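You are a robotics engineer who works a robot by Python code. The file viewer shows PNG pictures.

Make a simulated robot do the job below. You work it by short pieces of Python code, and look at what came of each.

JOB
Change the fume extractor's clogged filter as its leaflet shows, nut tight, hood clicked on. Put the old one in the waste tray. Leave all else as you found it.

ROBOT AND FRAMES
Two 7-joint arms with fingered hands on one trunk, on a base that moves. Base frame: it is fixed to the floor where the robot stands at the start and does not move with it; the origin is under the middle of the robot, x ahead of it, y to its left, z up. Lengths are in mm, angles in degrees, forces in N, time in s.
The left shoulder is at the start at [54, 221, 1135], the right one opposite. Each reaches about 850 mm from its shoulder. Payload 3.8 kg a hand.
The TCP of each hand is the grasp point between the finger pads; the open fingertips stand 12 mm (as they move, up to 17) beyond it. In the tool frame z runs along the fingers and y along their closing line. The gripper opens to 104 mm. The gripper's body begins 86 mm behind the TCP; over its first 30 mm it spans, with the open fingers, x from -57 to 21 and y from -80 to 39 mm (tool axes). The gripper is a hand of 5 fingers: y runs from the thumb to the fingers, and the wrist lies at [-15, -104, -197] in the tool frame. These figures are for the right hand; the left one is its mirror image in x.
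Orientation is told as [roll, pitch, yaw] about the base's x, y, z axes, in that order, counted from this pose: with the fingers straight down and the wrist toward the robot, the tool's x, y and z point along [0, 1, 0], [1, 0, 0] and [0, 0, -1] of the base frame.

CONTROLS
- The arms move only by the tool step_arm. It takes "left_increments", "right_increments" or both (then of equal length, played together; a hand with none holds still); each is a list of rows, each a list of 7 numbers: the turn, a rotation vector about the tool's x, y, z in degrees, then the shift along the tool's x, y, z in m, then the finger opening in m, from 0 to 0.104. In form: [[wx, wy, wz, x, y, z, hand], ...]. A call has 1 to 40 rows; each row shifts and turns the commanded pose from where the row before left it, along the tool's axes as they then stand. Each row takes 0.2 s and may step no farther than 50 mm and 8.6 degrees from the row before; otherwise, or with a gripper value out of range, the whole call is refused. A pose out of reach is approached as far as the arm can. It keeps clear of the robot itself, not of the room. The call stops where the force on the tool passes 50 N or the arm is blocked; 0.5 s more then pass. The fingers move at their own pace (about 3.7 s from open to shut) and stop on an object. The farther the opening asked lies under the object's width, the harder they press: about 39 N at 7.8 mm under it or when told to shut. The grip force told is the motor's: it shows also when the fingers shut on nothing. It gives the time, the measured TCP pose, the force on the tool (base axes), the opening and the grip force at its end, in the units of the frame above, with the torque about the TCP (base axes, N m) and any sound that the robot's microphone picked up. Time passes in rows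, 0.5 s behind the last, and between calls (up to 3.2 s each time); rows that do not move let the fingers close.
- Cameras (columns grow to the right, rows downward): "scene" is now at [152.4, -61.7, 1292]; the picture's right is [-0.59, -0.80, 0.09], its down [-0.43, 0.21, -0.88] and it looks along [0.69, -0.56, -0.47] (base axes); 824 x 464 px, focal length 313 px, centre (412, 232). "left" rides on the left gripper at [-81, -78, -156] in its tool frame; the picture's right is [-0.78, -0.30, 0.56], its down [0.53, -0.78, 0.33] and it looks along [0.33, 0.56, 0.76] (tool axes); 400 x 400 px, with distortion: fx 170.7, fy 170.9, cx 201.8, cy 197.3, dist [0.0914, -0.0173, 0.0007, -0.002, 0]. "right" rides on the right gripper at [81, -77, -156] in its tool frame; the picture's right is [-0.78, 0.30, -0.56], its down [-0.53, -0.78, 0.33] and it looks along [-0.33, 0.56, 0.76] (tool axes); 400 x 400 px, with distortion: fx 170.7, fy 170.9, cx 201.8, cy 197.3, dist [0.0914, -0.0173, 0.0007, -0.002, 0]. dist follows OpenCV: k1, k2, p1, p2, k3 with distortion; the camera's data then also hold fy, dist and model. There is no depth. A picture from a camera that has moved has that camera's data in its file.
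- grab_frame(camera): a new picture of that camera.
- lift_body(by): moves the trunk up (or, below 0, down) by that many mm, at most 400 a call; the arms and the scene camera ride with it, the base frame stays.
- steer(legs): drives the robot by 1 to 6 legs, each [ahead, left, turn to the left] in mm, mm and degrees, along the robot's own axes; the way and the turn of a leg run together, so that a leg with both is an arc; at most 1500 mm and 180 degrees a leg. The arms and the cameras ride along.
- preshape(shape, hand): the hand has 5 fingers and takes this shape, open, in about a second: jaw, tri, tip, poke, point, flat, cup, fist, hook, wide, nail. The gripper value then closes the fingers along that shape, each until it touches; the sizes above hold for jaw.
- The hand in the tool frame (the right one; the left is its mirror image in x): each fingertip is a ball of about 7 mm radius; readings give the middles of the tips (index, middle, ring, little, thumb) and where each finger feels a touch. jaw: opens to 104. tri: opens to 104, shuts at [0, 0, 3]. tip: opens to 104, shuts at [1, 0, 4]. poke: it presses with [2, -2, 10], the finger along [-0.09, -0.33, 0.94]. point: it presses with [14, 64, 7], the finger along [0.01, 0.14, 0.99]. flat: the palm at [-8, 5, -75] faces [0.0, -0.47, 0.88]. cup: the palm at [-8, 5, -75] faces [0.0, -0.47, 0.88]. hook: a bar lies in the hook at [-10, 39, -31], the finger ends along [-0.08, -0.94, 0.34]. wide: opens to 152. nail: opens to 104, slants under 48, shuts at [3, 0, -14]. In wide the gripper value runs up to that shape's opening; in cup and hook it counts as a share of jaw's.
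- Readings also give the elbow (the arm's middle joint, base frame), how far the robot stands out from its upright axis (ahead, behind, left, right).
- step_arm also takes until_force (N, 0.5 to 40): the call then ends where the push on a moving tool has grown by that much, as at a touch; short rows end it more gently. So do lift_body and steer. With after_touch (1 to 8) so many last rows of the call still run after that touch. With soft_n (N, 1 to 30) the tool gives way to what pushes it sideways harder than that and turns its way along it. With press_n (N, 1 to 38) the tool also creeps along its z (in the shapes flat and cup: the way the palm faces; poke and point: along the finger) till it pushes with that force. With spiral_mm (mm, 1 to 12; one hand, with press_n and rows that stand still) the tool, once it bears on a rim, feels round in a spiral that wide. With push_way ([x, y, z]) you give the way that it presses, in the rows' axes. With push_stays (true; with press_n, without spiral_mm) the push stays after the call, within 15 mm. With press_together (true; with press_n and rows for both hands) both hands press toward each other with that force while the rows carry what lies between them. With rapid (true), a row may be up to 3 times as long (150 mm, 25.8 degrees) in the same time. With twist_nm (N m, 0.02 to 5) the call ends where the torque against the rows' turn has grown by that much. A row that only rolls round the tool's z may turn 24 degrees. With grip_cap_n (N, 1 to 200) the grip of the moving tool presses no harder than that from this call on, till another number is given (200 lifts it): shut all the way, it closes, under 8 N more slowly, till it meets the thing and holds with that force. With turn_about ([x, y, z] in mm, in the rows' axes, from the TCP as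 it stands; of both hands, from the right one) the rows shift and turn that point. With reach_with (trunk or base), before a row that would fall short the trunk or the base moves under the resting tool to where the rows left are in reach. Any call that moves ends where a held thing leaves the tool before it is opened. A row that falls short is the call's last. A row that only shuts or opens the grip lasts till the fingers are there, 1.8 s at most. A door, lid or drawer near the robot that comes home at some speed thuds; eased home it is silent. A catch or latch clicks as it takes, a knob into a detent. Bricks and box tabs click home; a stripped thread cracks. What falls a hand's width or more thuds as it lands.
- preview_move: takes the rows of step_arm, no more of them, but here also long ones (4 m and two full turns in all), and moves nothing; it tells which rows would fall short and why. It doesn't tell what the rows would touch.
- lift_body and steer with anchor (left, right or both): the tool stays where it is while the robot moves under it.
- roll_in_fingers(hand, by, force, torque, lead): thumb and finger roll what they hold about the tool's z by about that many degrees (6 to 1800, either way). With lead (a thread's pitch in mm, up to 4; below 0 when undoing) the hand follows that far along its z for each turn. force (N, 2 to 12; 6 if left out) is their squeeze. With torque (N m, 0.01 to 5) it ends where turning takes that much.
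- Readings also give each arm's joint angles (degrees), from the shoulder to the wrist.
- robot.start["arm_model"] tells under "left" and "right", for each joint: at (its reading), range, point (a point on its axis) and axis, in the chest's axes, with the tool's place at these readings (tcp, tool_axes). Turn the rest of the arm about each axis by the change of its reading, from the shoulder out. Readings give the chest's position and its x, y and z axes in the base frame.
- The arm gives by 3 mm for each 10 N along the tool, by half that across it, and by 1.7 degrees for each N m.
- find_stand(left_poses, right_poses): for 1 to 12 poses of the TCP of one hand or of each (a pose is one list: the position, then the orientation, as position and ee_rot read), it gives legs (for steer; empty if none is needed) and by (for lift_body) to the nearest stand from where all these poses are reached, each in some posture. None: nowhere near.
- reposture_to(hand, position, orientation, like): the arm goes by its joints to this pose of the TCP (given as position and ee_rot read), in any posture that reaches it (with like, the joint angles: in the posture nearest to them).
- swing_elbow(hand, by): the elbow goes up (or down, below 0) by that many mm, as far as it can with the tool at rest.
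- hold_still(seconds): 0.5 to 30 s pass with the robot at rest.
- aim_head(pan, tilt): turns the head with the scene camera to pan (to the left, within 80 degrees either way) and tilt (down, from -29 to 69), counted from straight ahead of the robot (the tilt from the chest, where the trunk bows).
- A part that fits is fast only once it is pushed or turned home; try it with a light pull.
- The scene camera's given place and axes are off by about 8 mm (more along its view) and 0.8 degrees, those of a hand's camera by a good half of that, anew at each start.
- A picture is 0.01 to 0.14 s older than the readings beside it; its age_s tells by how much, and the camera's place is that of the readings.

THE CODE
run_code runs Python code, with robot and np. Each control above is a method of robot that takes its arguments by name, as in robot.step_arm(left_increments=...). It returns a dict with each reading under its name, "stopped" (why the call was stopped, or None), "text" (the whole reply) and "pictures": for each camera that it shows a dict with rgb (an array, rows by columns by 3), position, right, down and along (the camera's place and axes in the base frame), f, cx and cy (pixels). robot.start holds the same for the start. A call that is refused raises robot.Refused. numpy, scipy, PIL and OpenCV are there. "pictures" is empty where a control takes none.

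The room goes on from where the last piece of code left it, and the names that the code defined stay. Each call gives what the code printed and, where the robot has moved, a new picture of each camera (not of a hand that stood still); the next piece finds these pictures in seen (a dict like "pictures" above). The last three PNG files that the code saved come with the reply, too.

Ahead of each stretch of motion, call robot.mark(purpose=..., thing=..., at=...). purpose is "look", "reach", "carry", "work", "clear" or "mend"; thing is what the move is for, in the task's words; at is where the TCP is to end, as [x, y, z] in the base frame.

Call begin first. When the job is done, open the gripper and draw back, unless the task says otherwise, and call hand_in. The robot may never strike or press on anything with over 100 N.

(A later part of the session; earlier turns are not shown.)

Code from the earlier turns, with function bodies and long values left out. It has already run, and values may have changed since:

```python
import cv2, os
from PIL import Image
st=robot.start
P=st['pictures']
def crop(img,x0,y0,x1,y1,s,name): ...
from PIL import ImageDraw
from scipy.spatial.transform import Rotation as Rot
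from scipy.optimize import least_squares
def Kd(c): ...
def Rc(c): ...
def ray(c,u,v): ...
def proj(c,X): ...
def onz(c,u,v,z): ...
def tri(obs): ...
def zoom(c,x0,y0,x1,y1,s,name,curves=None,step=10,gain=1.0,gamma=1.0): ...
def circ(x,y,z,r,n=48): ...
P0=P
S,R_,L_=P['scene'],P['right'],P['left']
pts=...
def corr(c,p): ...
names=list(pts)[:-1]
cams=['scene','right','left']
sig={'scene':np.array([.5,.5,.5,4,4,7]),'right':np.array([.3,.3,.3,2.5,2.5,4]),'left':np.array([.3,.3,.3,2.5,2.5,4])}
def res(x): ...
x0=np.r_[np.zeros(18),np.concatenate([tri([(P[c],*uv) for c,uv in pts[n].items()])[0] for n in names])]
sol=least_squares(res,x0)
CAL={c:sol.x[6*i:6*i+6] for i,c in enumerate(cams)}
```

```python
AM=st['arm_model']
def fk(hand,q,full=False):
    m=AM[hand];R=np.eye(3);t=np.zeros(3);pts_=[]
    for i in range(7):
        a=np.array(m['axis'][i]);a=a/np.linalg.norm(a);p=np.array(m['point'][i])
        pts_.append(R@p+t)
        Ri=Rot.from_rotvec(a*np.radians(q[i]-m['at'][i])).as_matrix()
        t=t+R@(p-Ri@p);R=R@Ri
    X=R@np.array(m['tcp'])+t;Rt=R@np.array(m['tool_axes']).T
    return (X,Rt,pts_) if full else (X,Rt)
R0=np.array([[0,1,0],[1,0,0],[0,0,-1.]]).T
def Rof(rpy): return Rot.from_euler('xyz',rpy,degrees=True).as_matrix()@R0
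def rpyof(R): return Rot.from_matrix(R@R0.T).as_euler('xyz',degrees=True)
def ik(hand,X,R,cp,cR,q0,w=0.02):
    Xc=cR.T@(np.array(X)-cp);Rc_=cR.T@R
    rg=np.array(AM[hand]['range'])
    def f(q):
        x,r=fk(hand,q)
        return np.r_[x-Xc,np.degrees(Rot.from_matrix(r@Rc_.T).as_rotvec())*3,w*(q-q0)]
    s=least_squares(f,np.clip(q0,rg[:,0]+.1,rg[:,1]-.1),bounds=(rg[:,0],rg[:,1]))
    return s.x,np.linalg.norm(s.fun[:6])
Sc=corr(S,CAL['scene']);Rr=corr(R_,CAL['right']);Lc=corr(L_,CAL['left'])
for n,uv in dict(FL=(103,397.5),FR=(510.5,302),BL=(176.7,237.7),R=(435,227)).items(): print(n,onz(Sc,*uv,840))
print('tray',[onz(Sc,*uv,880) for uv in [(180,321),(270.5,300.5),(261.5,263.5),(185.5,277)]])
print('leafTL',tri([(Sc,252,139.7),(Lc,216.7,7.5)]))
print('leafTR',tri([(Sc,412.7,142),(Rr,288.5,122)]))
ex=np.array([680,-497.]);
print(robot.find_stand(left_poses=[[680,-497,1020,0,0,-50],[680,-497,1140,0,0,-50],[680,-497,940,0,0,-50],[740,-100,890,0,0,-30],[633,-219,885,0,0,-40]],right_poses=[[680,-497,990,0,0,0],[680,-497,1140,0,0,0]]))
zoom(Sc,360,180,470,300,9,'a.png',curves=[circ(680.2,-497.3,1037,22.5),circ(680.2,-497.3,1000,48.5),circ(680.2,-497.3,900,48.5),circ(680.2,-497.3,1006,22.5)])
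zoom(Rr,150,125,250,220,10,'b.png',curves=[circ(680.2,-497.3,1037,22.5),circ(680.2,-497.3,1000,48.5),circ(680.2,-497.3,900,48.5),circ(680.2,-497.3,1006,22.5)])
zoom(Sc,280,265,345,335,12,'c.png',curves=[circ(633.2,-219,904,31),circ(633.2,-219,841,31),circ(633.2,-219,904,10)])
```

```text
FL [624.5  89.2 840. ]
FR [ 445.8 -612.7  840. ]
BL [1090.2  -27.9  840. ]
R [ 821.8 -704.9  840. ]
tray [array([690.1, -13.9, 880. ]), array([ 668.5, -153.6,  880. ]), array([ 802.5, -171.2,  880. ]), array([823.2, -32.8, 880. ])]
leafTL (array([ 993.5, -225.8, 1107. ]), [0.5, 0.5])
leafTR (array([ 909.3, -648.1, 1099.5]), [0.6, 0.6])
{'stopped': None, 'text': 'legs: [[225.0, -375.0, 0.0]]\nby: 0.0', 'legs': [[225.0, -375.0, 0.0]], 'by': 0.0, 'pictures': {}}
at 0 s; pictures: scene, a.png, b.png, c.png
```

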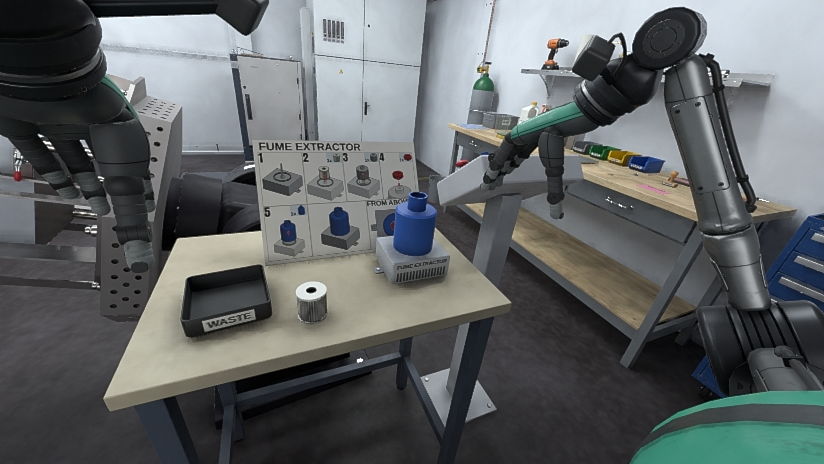

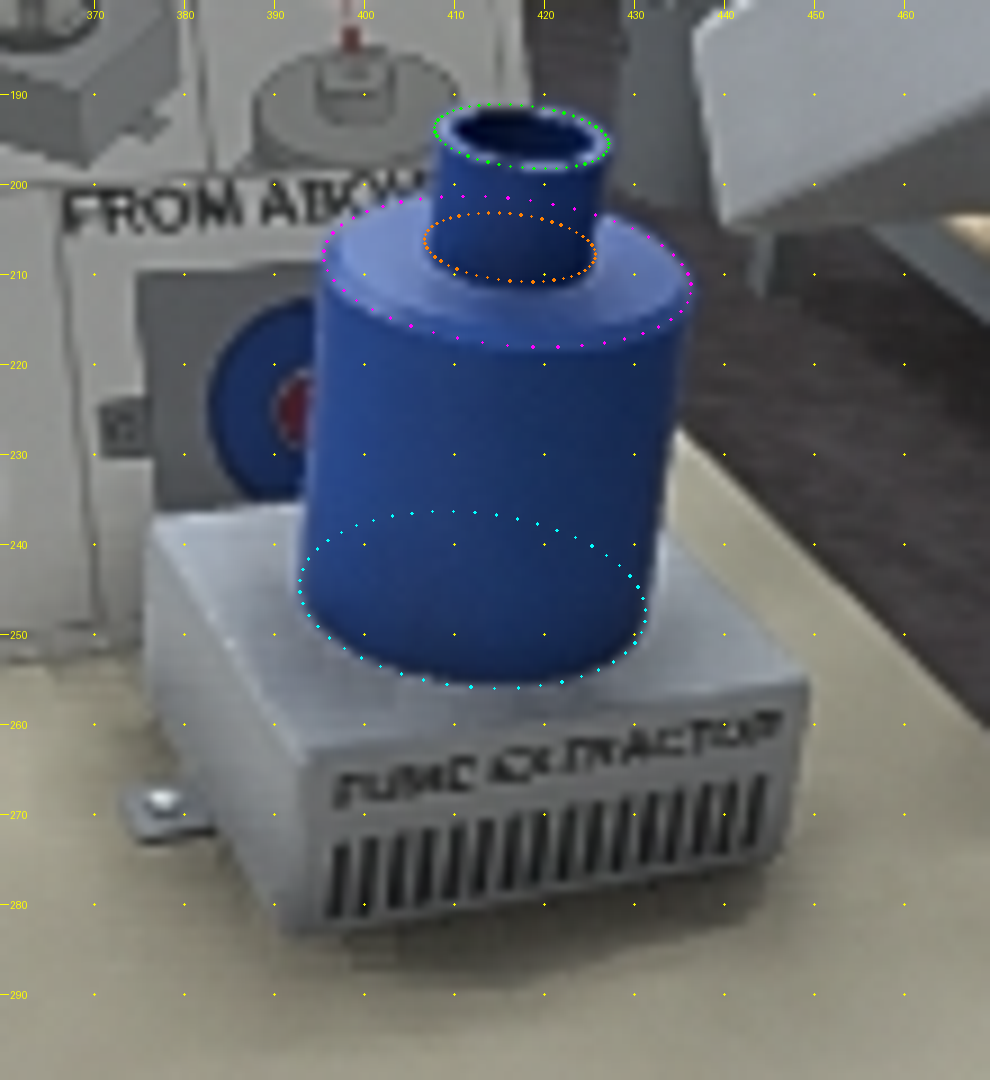

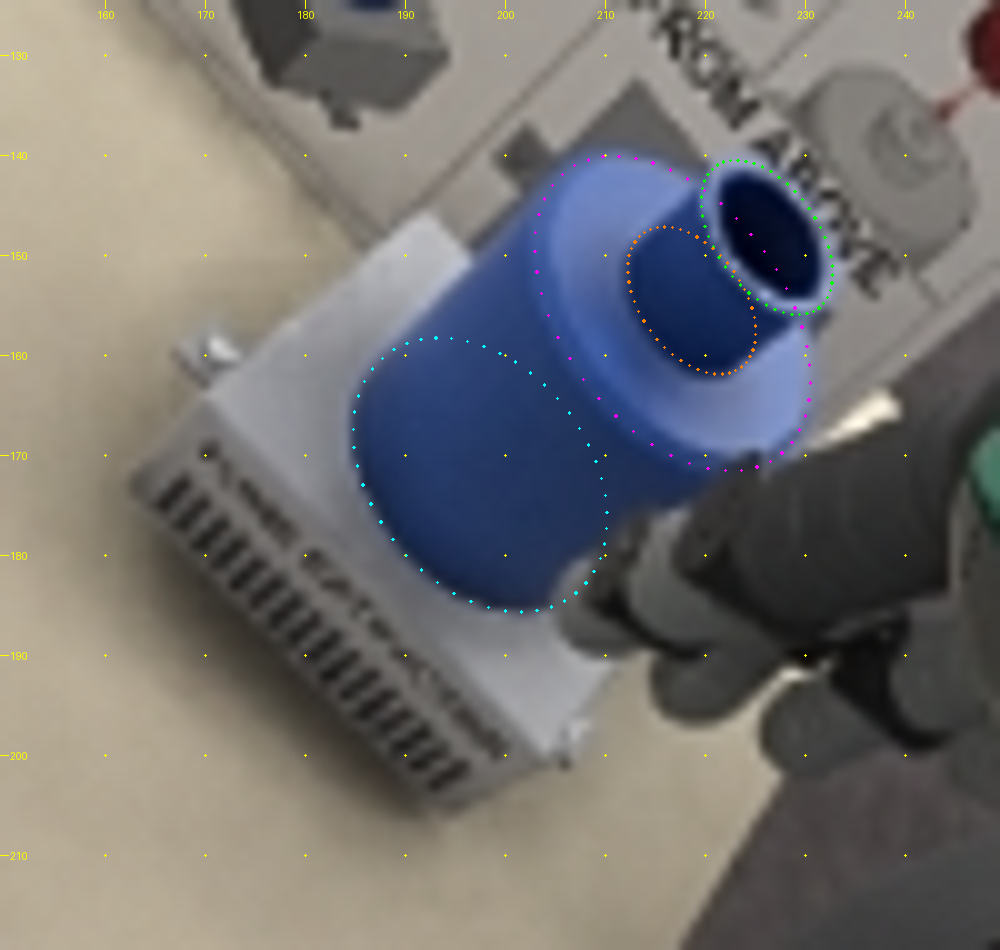

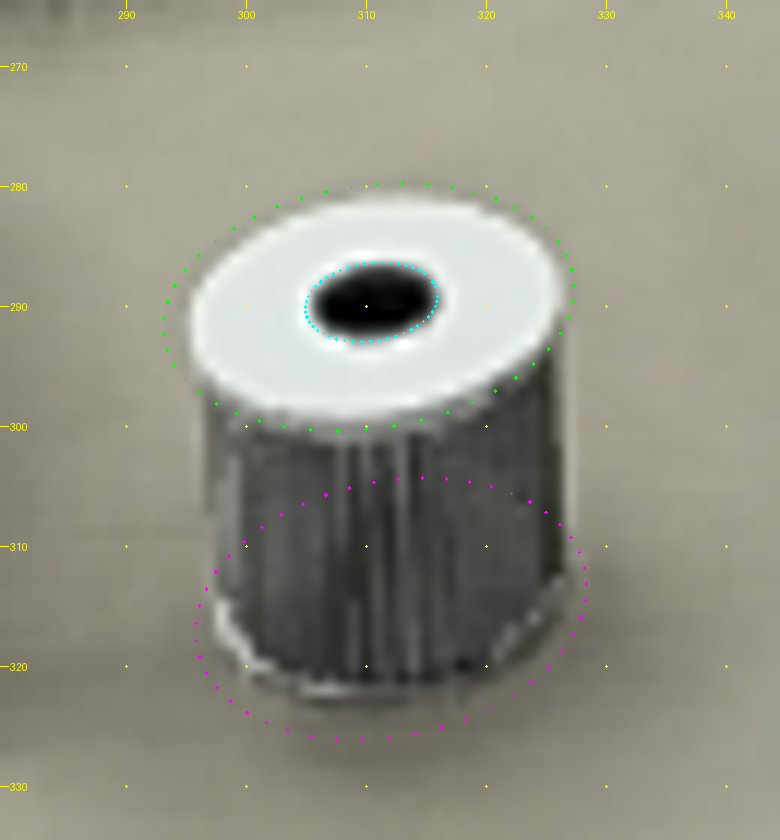

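```python
for n,uv in dict(ped1=(420,378),ped2=(496,408),ped3=(449,368),benchleg=(626,365),cab=(700,390),legBR=(400,388)).items(): print(n,onz(Sc,*uv,0))
for z in (900,950,1000,1050): print(z,onz(Sc,440,204,z),onz(Sc,583,180,z))
cp0=np.array(st['chest position']);cR0=np.array(st['chest axes']).T
def Rz(a): return Rot.from_euler('z',a,degrees=True).as_matrix()
hd=-14.3
U=Rz(hd)[:,0];V=Rz(hd)[:,1]
E=np.array([680.2,-497.3,0])
print(E@U,E@V)
for ahead,lat,up in [(560,-80,0),(560,-80,130)]:
    b=E-ahead*U-lat*V; print('base',b,up)
    cp=b+Rz(hd)@cp0+[0,0,up];cR=Rz(hd)@cR0
    for hand,poses in dict(left=[[680,-497,1150,0,0,-50],[680,-497,1020,0,0,-50],[680,-497,940,0,0,-50],[745,-93,890,0,0,-30],[633,-219,885,0,0,-50]],right=[[680,-497,1150,0,0,10],[680,-497,990,0,0,10],[680,-497,990,0,0,-30],[680,-497,990,0,0,50]]).items():
        q=np.array(AM[hand]['at'])
        for p in poses:
            q,e=ik(hand,p[:3],Rof(p[3:]),cp,cR,q)
            print(hand,p,q,round(e,1),cp+cR@fk(hand,q,True)[2][3])
```

```text
ped1 [ 858.3 -781.3    0. ]
ped2 [ 554.7 -973.2    0. ]
ped3 [ 824.2 -938.1    0. ]
benchleg [  318.7 -1763.5     0. ]
cab [   34.5 -1932.      0. ]
legBR [ 867.3 -671.6    0. ]
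900 [ 858.5 -748.5  900. ] [  791.2 -1598.6   900. ]
950 [ 769.3 -661.   950. ] [  710.6 -1403.1   950. ]
1000 [ 680.1 -573.6 1000. ] [  630.  -1207.6  1000. ]
1050 [ 590.9 -486.1 1050. ] [  549.3 -1012.1  1050. ]
781.9571095299726 -313.88279477462646
base [ 157.3 -281.5    0. ] 0
left [680, -497, 1150, 0, 0, -50] [ 99.9   5.5 -52.6  74.3  62.  -93.   23.8] 0.0 [ 549.3 -148.7 1157.6]
left [680, -497, 1020, 0, 0, -50] [ 85.2  12.  -59.2  86.5  55.  -83.7  27.9] 0.0 [ 550.9 -117.  1080.3]
left [680, -497, 940, 0, 0, -50] [ 77.6  14.4 -63.6  88.6  49.7 -76.4  29. ] 0.0 [ 542.2 -103.2 1041.4]
left [745, -93, 890, 0, 0, -30] [ 66.8  80.2 -63.  110.3  73.3 -51.6  17.1] 0.0 [ 403.8  175.6 1105.4]
left [633, -219, 885, 0, 0, -50] [ 66.   74.6 -65.1 129.3  66.6 -54.8  21.1] 0.0 [ 423.2  161.6 1088.6]
right [680, -497, 1150, 0, 0, 10] [  83.7   15.   -28.7   91.6   46.8 -111.2   18.5] 0.0 [ 413.9 -639.5 1084.8]
right [680, -497, 990, 0, 0, 10] [ 60.8  22.5 -32.7 104.3  40.7 -96.8  19.3] 0.0 [ 356.7 -661.   983.6]
right [680, -497, 990, 0, 0, -30] [  63.4   14.6  -39.2  103.    16.5 -113.7   53.2] 0.0 [ 381.4 -624.4  986.3]
right [680, -497, 990, 0, 0, 50] [  61.    15.8  -21.8   90.8   58.1 -100.4  -25.3] 0.0 [ 371.9 -636.1  981.8]
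base [ 157.3 -281.5    0. ] 130
left [680, -497, 1150, 0, 0, -50] [ 86.4  12.7 -60.7  86.5  56.3 -82.7  28.6] 0.0 [ 552.2 -114.2 1215.7]
left [680, -497, 1020, 0, 0, -50] [ 74.5  15.7 -67.9  87.9  47.4 -70.5  30.1] 0.0 [ 536.9  -95.9 1155.5]
left [680, -497, 940, 0, 0, -50] [ 68.2  15.5 -71.9  83.7  42.  -61.9  30.2] 0.0 [ 522.6  -94.4 1125. ]
left [745, -93, 890, 0, 0, -30] [ 57.7  73.8 -71.7 101.6  61.1 -35.8  21.3] 0.0 [ 417.   161.2 1199.8]
left [633, -219, 885, 0, 0, -50] [ 54.8  68.7 -74.5 119.4  48.4 -40.5  24.7] 0.0 [ 426.9  147.6 1177.8]
right [680, -497, 1150, 0, 0, 10] [  63.9   20.   -30.5  103.1   40.8 -101.    18.4] 0.0 [ 370.3 -653.  1125. ]
right [680, -497, 990, 0, 0, 10] [ 45.4  24.9 -35.7 103.4  32.7 -81.2  17. ] 0.0 [ 304.6 -658.3 1059.9]
right [680, -497, 990, 0, 0, -30] [ 45.7  14.8 -39.6 102.1   4.8 -99.3  53. ] 0.0 [ 326.  -611.1 1048.2]
right [680, -497, 990, 0, 0, 50] [ 47.   18.1 -24.6  89.8  54.3 -86.7 -33.2] 0.0 [ 324.7 -634.2 1059.5]
at 0 s; pictures: none, as the robot has not moved
```

```python
robot.mark(purpose='reach',thing='fume extractor hood',at=[627,-425,1150])
r=robot.steer(legs=[[191,-258,-13.9]]);print(r['text'])
if not r['stopped']:
    r=robot.lift_body(by=110,anchor='both');print(r['stopped'])
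    r=robot.aim_head(pan=0,tilt=36);print(r['text'])
last=r
```

```text
t: 2.6
left_position: [627.1, -424.0, 1150.3]
left_ee_rot: [0.1, 0.1, -14.2]
left_wrist_force: [0.2, -0.4, 0.1]
left_wrist_torque: [0.02, 0.01, 0.01]
left_grip_width: 103.7
left_grasp_force: 0.1
left_shape: jaw
left_fingertips: [[-6.6, 57.2, 3.3], [11.1, 59.1, 3.8], [28.5, 60.3, 0.1], [42.3, 57.3, -18.4], [0.1, -58.6, 2.2]]
left_joint angles: [100.8, 12.1, -55.7, 96.7, 55.2, -115.2, 65.9]
left_elbow: [553.8, -113.7, 1161.8]
right_position: [428.7, -811.5, 1147.4]
right_ee_rot: [0.1, 0.1, -14.2]
right_wrist_force: [0.5, 0.3, 0.5]
right_wrist_torque: [0.05, -0.03, -0.01]
right_grip_width: 103.6
right_grasp_force: 0.1
right_shape: jaw
right_fingertips: [[5.7, 57.6, 3.5], [-10.2, 59.1, 4.3], [-27.7, 59.0, 0.2], [-42.6, 56.6, -18.8], [0.6, -59.1, 1.7]]
right_joint angles: [31.3, 71.9, 30.6, 111.8, 78.6, -110.2, 12.7]
right_elbow: [139.0, -791.4, 1071.9]
trunk travel left (down, up): [-214.0, 242.0]
robot x, y, heading: [159.0, -279.8, -14.0]
stands out: [568.0, 363.0, 332.0, 571.0]
chest position: [171.3, -284.2, 1140.8]
chest axes: [[0.9578, -0.242, -0.1552], [0.2451, 0.9695, 0.0013], [0.1502, -0.0393, 0.9879]]
head pan, tilt: [-36.8, 20.8]
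None
t: 6.4
left_position: [627.9, -423.5, 1150.5]
left_ee_rot: [0.0, 0.0, -14.2]
left_wrist_force: [-0.5, 0.1, 0.3]
left_wrist_torque: [0.0, -0.01, 0.02]
left_grip_width: 103.7
left_grasp_force: 0.0
left_shape: jaw
left_fingertips: [[-6.6, 57.2, 3.3], [11.1, 59.1, 3.8], [28.5, 60.3, 0.1], [42.3, 57.3, -18.4], [0.1, -58.6, 2.2]]
left_joint angles: [84.3, 17.7, -65.1, 101.2, 48.3, -103.2, 68.7]
left_elbow: [526.1, -81.1, 1220.1]
right_position: [428.7, -809.8, 1147.7]
right_ee_rot: [0.0, 0.0, -14.2]
right_wrist_force: [0.1, 0.1, 0.4]
right_wrist_torque: [-0.04, 0.02, -0.04]
right_grip_width: 103.6
right_grasp_force: 0.0
right_shape: jaw
right_fingertips: [[5.7, 57.6, 3.5], [-10.2, 59.1, 4.3], [-27.7, 59.0, 0.2], [-42.6, 56.6, -18.8], [0.6, -59.1, 1.7]]
right_joint angles: [11.5, 53.9, 34.1, 118.0, 61.9, -104.4, 5.2]
right_elbow: [113.5, -750.6, 1097.7]
trunk travel left (down, up): [-324.0, 132.0]
robot x, y, heading: [158.8, -279.4, -14.0]
stands out: [567.0, 364.0, 351.0, 534.0]
chest position: [142.5, -275.0, 1251.2]
chest axes: [[0.9684, -0.2446, -0.0486], [0.2449, 0.9696, 0.0001], [0.0471, -0.012, 0.9988]]
head pan, tilt: [-0.1, 36.0]
at 6 s; pictures: scene, right, left
```

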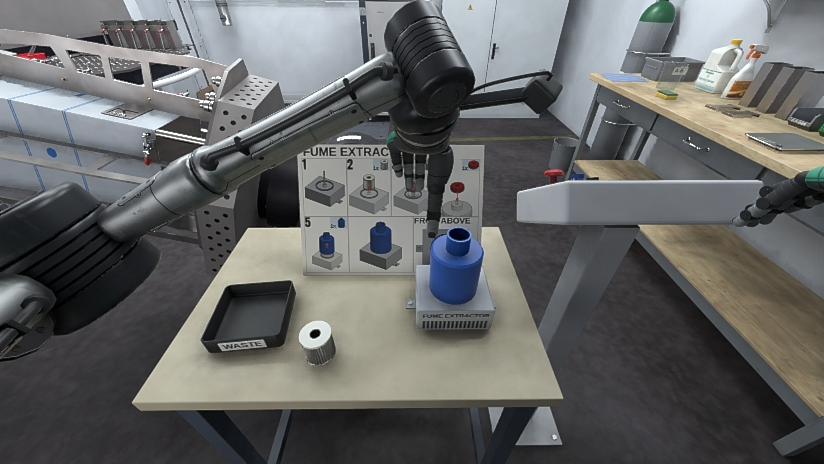

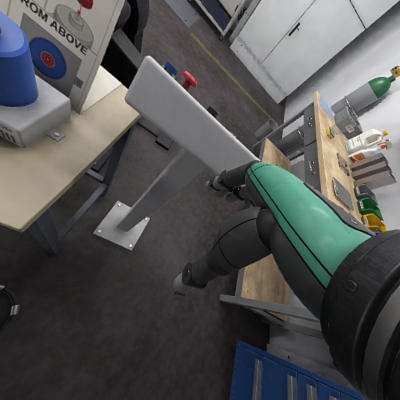

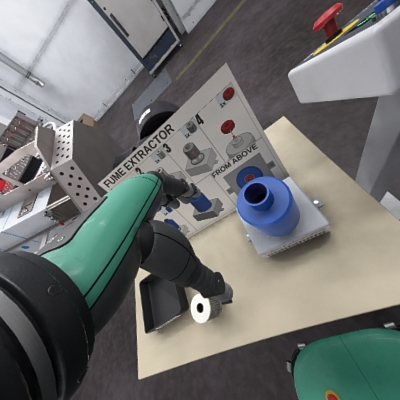

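```python
P1=dict(seen)
zoom(P1['scene'],395,205,515,345,9,'a.png')
zoom(P1['left'],220,150,345,270,10,'b.png')
zoom(P1['right'],0,0,160,160,8,'c.png')
```

```text
at 6 s; pictures: a.png, b.png, c.png
```

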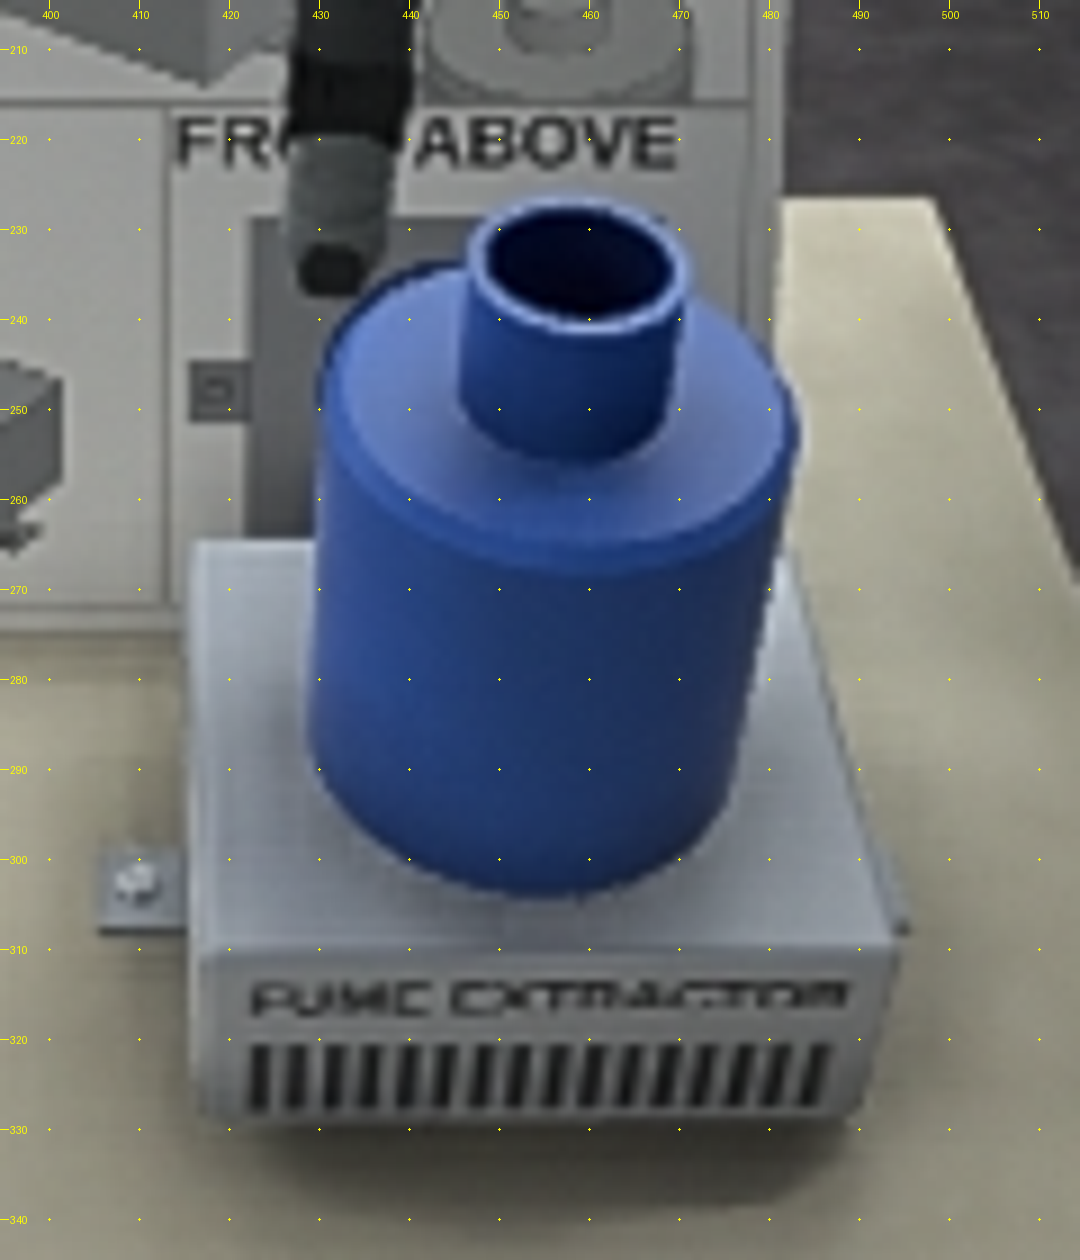

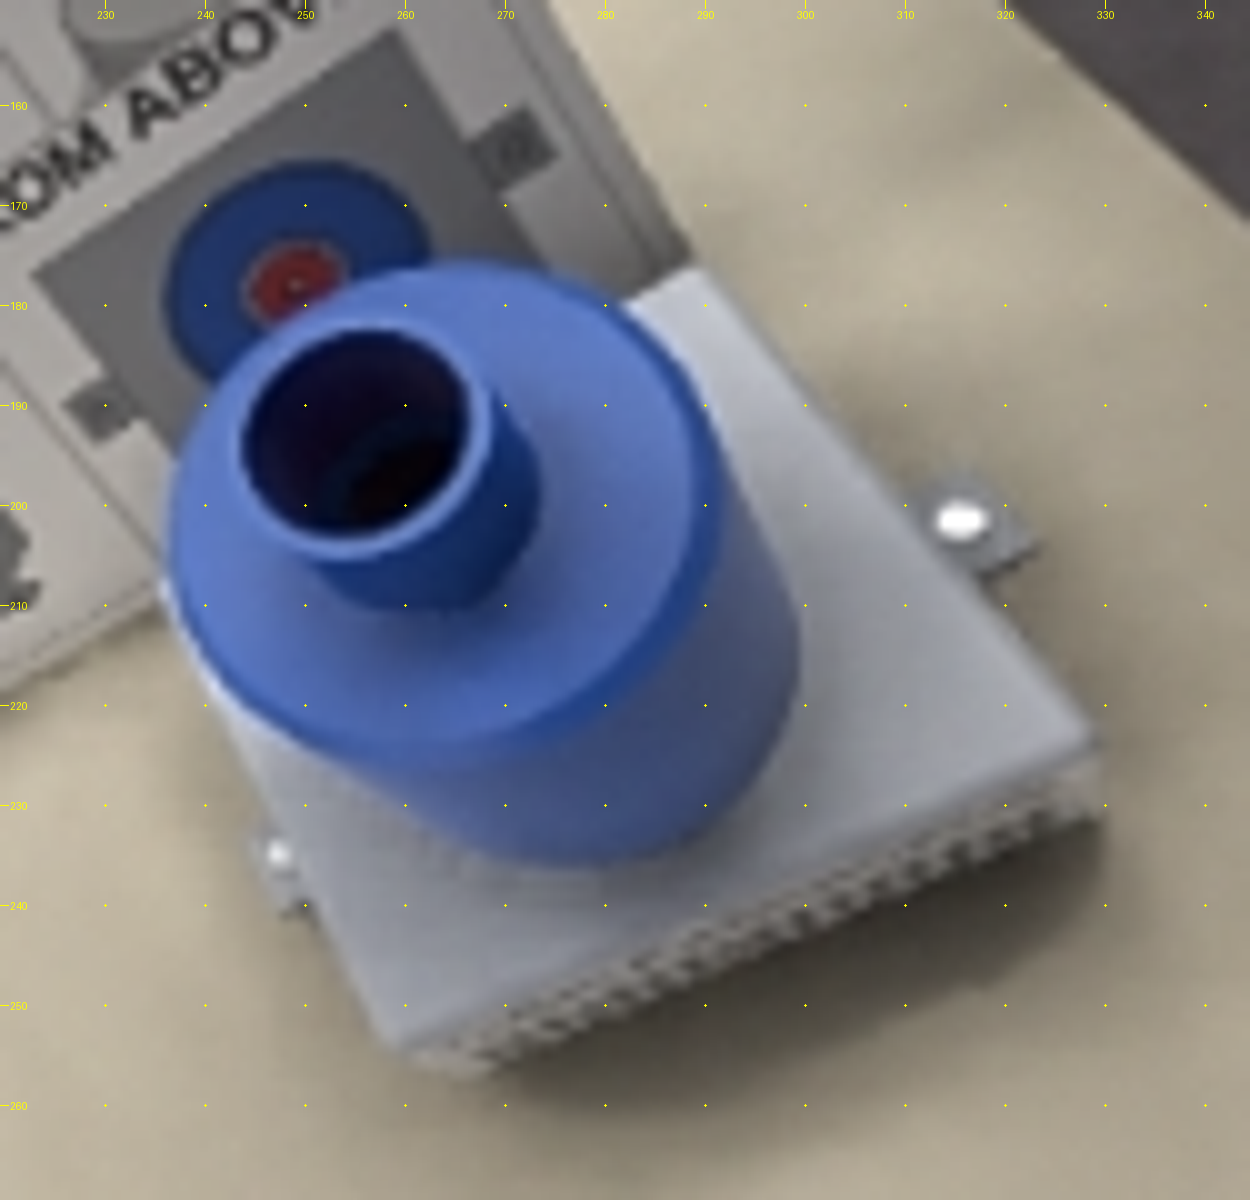

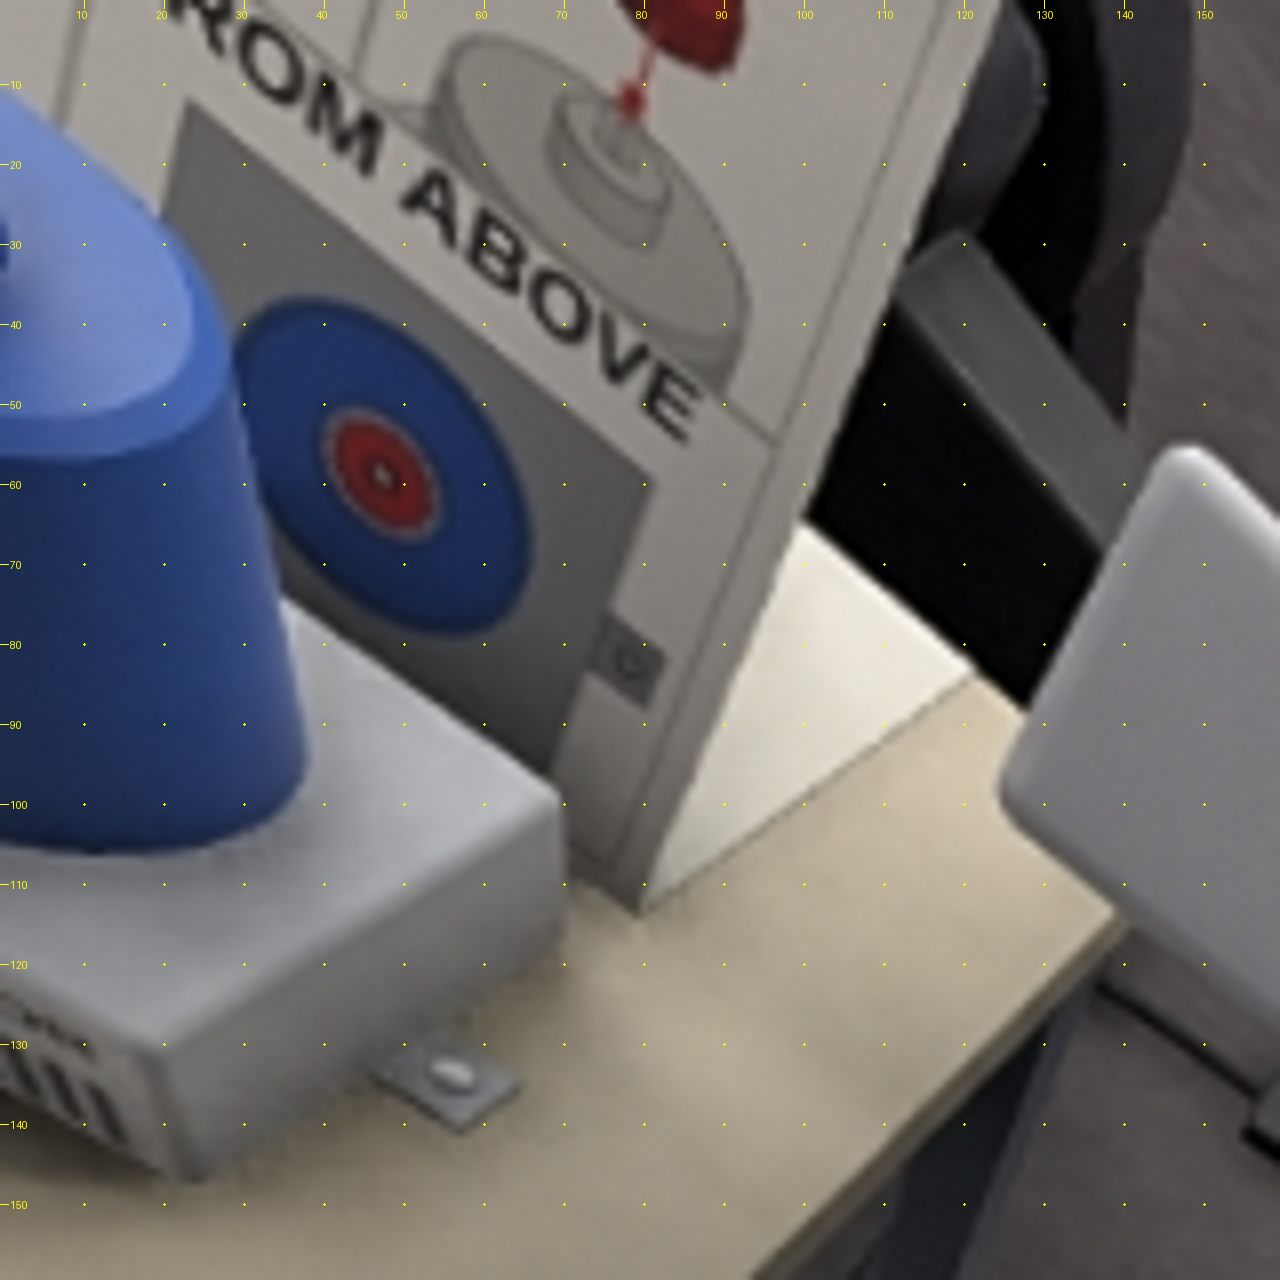

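```python
zoom(P1['scene'],120,215,360,420,6,'a.png')
zoom(P1['left'],125,260,250,390,9,'b.png')
zoom(P1['left'],170,0,400,170,6,'c.png')
```

```text
at 6 s; pictures: a.png, b.png, c.png
```

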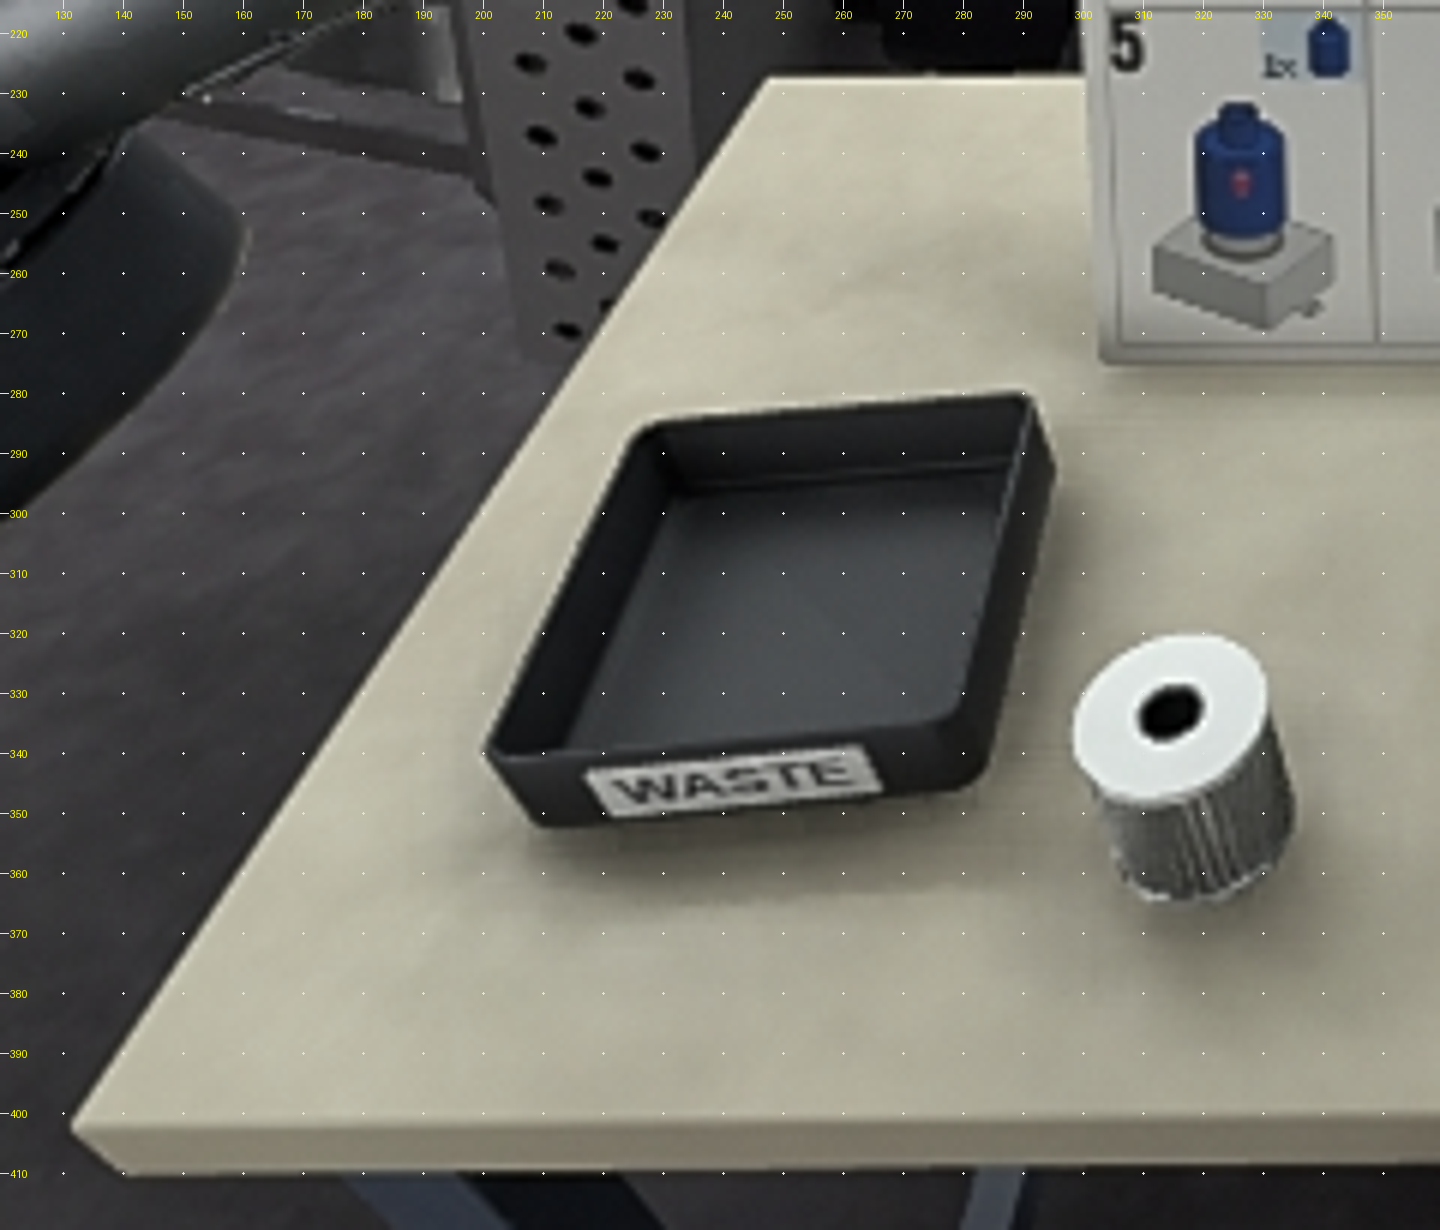

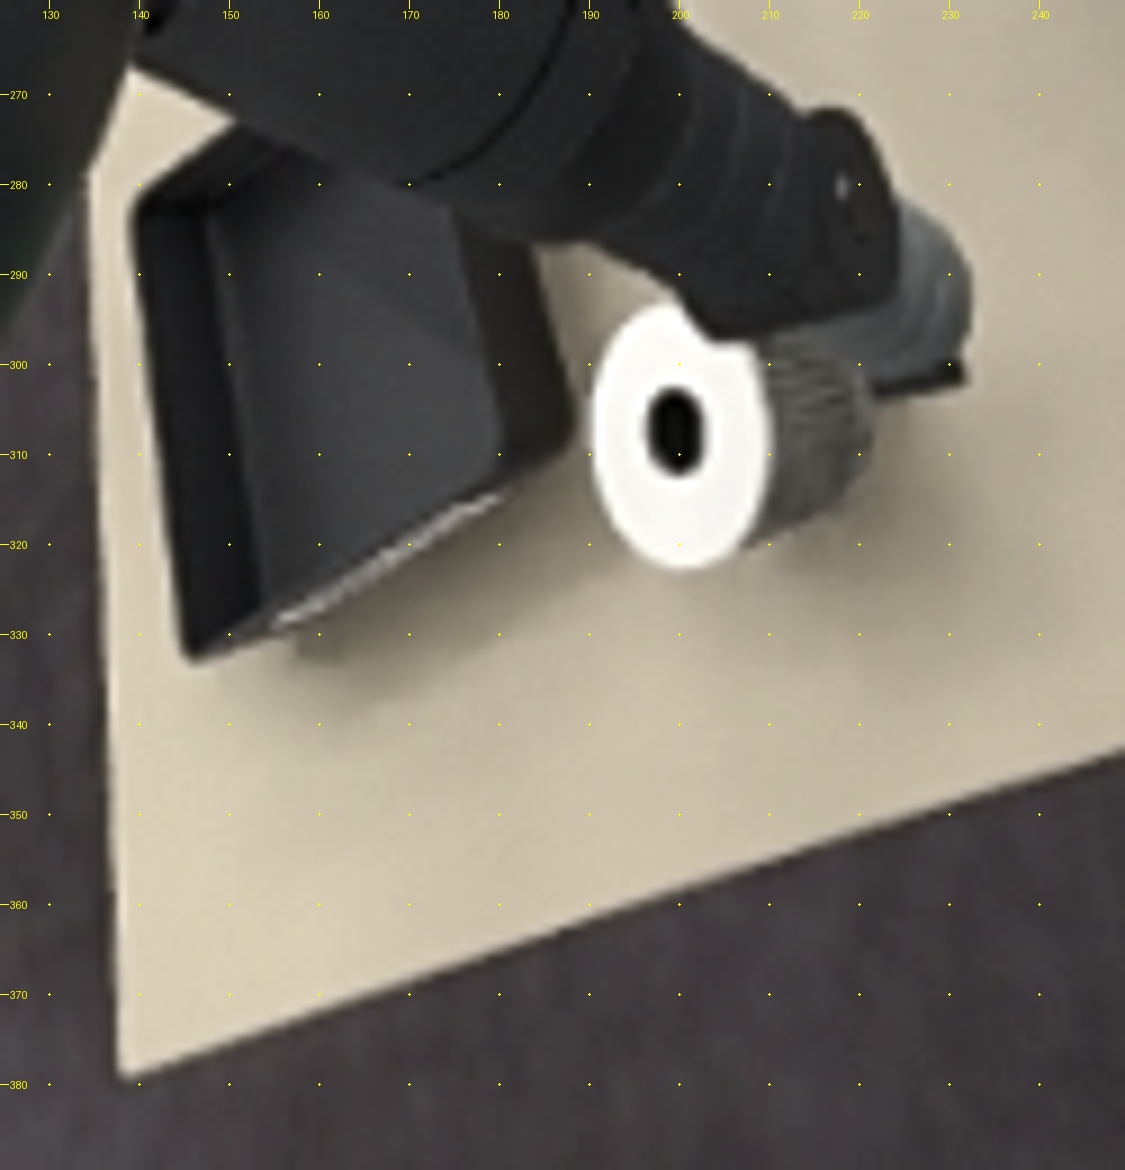

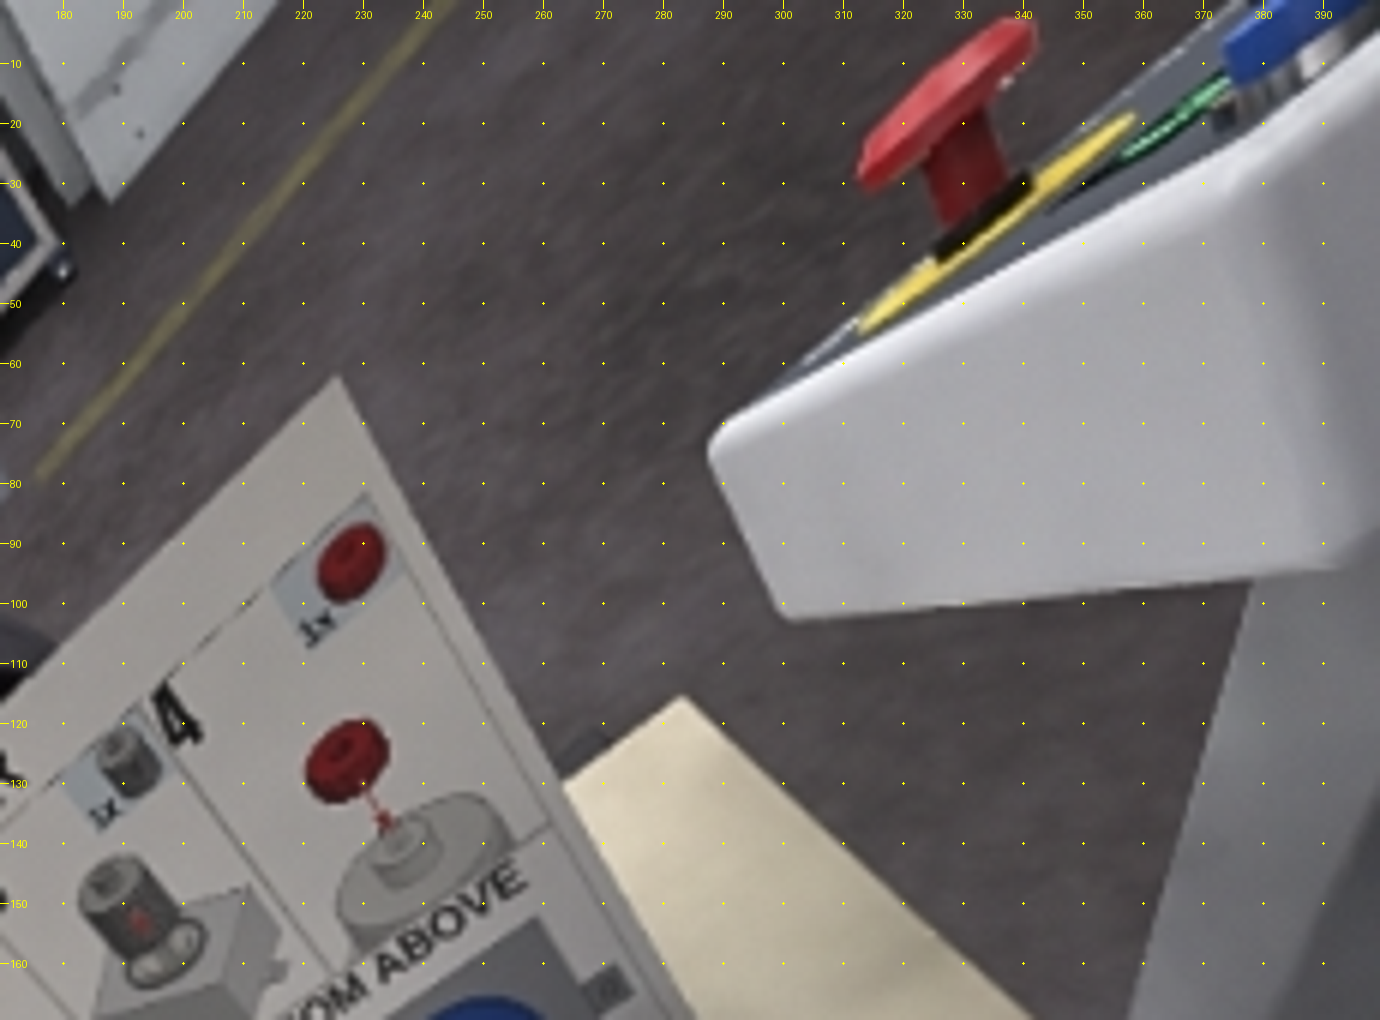

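```python
OBS=[]  # (name, camname, picture, u, v, sigma, group)
for n,o in pts.items():
    if n=='tabFR': continue
    for c,uv in o.items(): OBS.append((n,c,P0[c],*uv,0.3 if n in('filter','neck') else (0.9 if n.startswith('box') else 0.5),0))
def add(n,c,PP,u,v,s=0.5): OBS.append((n,c,PP[c],u,v,s,1))
add('filter','scene',P1,314.5,333.3,.3);add('filter','left',P1,199.6,307.4,.3)
add('neck','scene',P1,458.8,233.8,.3);add('neck','left',P1,255.1,192.7,.3)
add('tabBL','scene',P1,247.3,227.2);add('tabFL','scene',P1,131,402.3);add('tabFL','left',P1,137.6,379.5)
add('leafBL','scene',P1,302.8,275.2)
add('screw','scene',P1,409.7,302.6);add('screw','left',P1,247.6,235,.8)
add('screwR','left',P1,315.7,201.5);add('screwR','right',P1,56,133.8)
add('labTL','scene',P1,216.6,342.6);add('labBL','scene',P1,221.3,350.7);add('labTR','scene',P1,263.2,338.6);add('labBR','scene',P1,266.8,346.4)
add('tabBR','scene',P1,498.2,226.4);add('tabBR','left',P1,283,115.2);add('leafTR','left',P1,225.7,61.8)
OBS.append(('leafTR','scene',P0['scene'],412.9,141.8,.6,0));OBS.append(('leafTR','right',P0['right'],288.5,122,.6,0))
add('dot','left',P1,249.1,178.1,.3);add('dot','right',P1,47.2,58.8,.3)
add('sqTL','left',P1,222.3,176.8);add('sqTL','right',P1,22.9,11.7);add('sqTL','scene',P1,422.2,228.6)
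OBS.append(('sqTL','scene',P0['scene'],374.7,209.7,.5,0));OBS.append(('sqTL','right',P0['right'],213.1,132.3,.5,0))
add('sqTR','left',P1,258.8,152.2);add('sqTR','right',P1,81.3,59.7)
add('tabR','left',P1,271,164.3);add('tabR','right',P1,78,82)
def bundle():
    global CAL,PT
    names=sorted({o[0] for o in OBS if sum(p[0]==o[0] for p in OBS)>1})
    pics=[]
    for o in OBS:
        if not any(o[2] is p for p in pics): pics.append(o[2])
    pi=[[k for k,p in enumerate(pics) if p is o[2]][0] for o in OBS]
    pc={k:o[1] for k,o in zip(pi,OBS)}
    n0=21+6*len(pics)
    def res(x):
        r=[]
        for i,c in enumerate(cams): r+=list(x[6*i:6*i+6]/sig[c])
        r+=list(x[18:21]/[1.5,1.5,.15])
        cs=[]
        for k,p in enumerate(pics):
            i=cams.index(pc[k]);e=x[21+6*k:27+6*k]
            cs.append(corr(p,x[6*i:6*i+6]+e)); r+=list(e/np.array([.05,.05,.05,.4,.4,.4]))
        for o,k in zip(OBS,pi):
            if o[0] not in names: continue
            j=names.index(o[0]);X=x[n0+3*j:n0+3+3*j]
            if o[6]==0: X=Rz(x[20])@X+[x[18],x[19],0]
            r+=list((proj(cs[k],X)[0]-o[3:5])/o[5])
        return np.array(r)
    x0=np.r_[np.zeros(n0),np.concatenate([tri([(o[2],o[3],o[4]) for o in OBS if o[0]==n])[0] for n in names])]
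    sol=least_squares(res,x0,loss='soft_l1',f_scale=2)
    sd=np.sqrt(np.diag(np.linalg.inv(sol.jac.T@sol.jac)))
    print(np.round(sol.x[:18].reshape(3,6),2).tolist(),np.round(sol.x[18:21],2).tolist(),sol.cost)
    print(np.round(sd[:18].reshape(3,6),2).tolist())
    PT={n:sol.x[n0+3*j:n0+3+3*j] for j,n in enumerate(names)}
    for j,n in enumerate(names): print(n,PT[n],sd[n0+3*j:n0+3+3*j])
    CAL={c:sol.x[6*i:6*i+6] for i,c in enumerate(cams)}
bundle()
def C(PP,c): return corr(PP[c],CAL[c])
print('console near top-left',tri([(C(P1,'left'),376,29),(C(P1,'right'),147.5,56),(C(P1,'scene'),571,182)]))
print('console near bot-left',tri([(C(P1,'left'),394,93),(C(P1,'right'),124.5,100),(C(P1,'scene'),569,224)]))
print('console far top-left',tri([(C(P1,'left'),288,72),(C(P1,'scene'),518,191)]))
```

```text
[[0.65, 0.69, 0.32, -5.51, -0.58, 2.79], [0.18, -0.17, -0.14, -0.4, 4.62, -1.06], [-0.01, 0.29, -0.34, -0.49, -3.0, -1.07]] [0.43, 0.33, 0.01] 16.756921728199202
[[0.19, 0.22, 0.16, 2.34, 2.37, 2.28], [0.22, 0.2, 0.17, 1.98, 2.17, 2.38], [0.2, 0.22, 0.15, 2.0, 1.91, 2.21]]
boxBLt [ 752.6 -440.3  907.2] [7.8 4.4 6.4]
boxFLb [ 630.6 -409.3  851.5] [5.4 3.7 6.2]
boxFLt [ 632.  -411.2  907.3] [5.3 3.5 5.5]
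boxFRt [ 596.6 -551.4  906.5] [5.9 5.6 6.6]
dot [ 786.9 -521.4  909.2] [3.5 2.4 3.8]
filter [ 630.2 -221.8  908.5] [2.3 2.4 3.1]
labBL [673.1 -46.7 857.3] [3.  2.9 3.7]
labBR [ 661.8 -126.5  857.3] [2.8 2.7 3.6]
labTL [674.3 -47.2 882.2] [2.9 2.9 3.6]
labTR [ 662.2 -126.8  881.7] [2.8 2.6 3.5]
leafBL [ 842.4 -189.6  850.4] [4.2 2.9 4.2]
leafTR [ 882.4 -634.  1110.5] [6.4 3.4 4. ]
neck [ 673.9 -496.8 1042.1] [2.6 2.  3. ]
screw [ 696.6 -412.2  853.1] [3.  2.5 3.7]
screwR [ 652.1 -581.1  854.5] [2.8 2.3 4.2]
sqTL [ 822.7 -475.6  948.8] [3.5 2.5 3.4]
sqTR [ 796.4 -578.5  947.9] [3.8 2.5 3.9]
tabBL [1079.   -35.5  848.8] [6.8 3.9 5. ]
tabBR [ 903.9 -730.2  845.7] [ 9.9  6.4 10.1]
tabFL [617.3  81.5 850. ] [2.9 3.2 3.8]
tabR [ 771.  -580.8  909.9] [3.6 2.5 4.1]
console near top-left (array([ 676.7, -699.5, 1117.9]), [3.0, 2.4, 3.1])
console near bot-left (array([ 637. , -688.7, 1056.3]), [2.3, 2.3, 3.0])
console far top-left (array([ 880.5, -750.4,  973.7]), [0.5, 0.5])
at 6 s; pictures: none, as the robot has not moved
```

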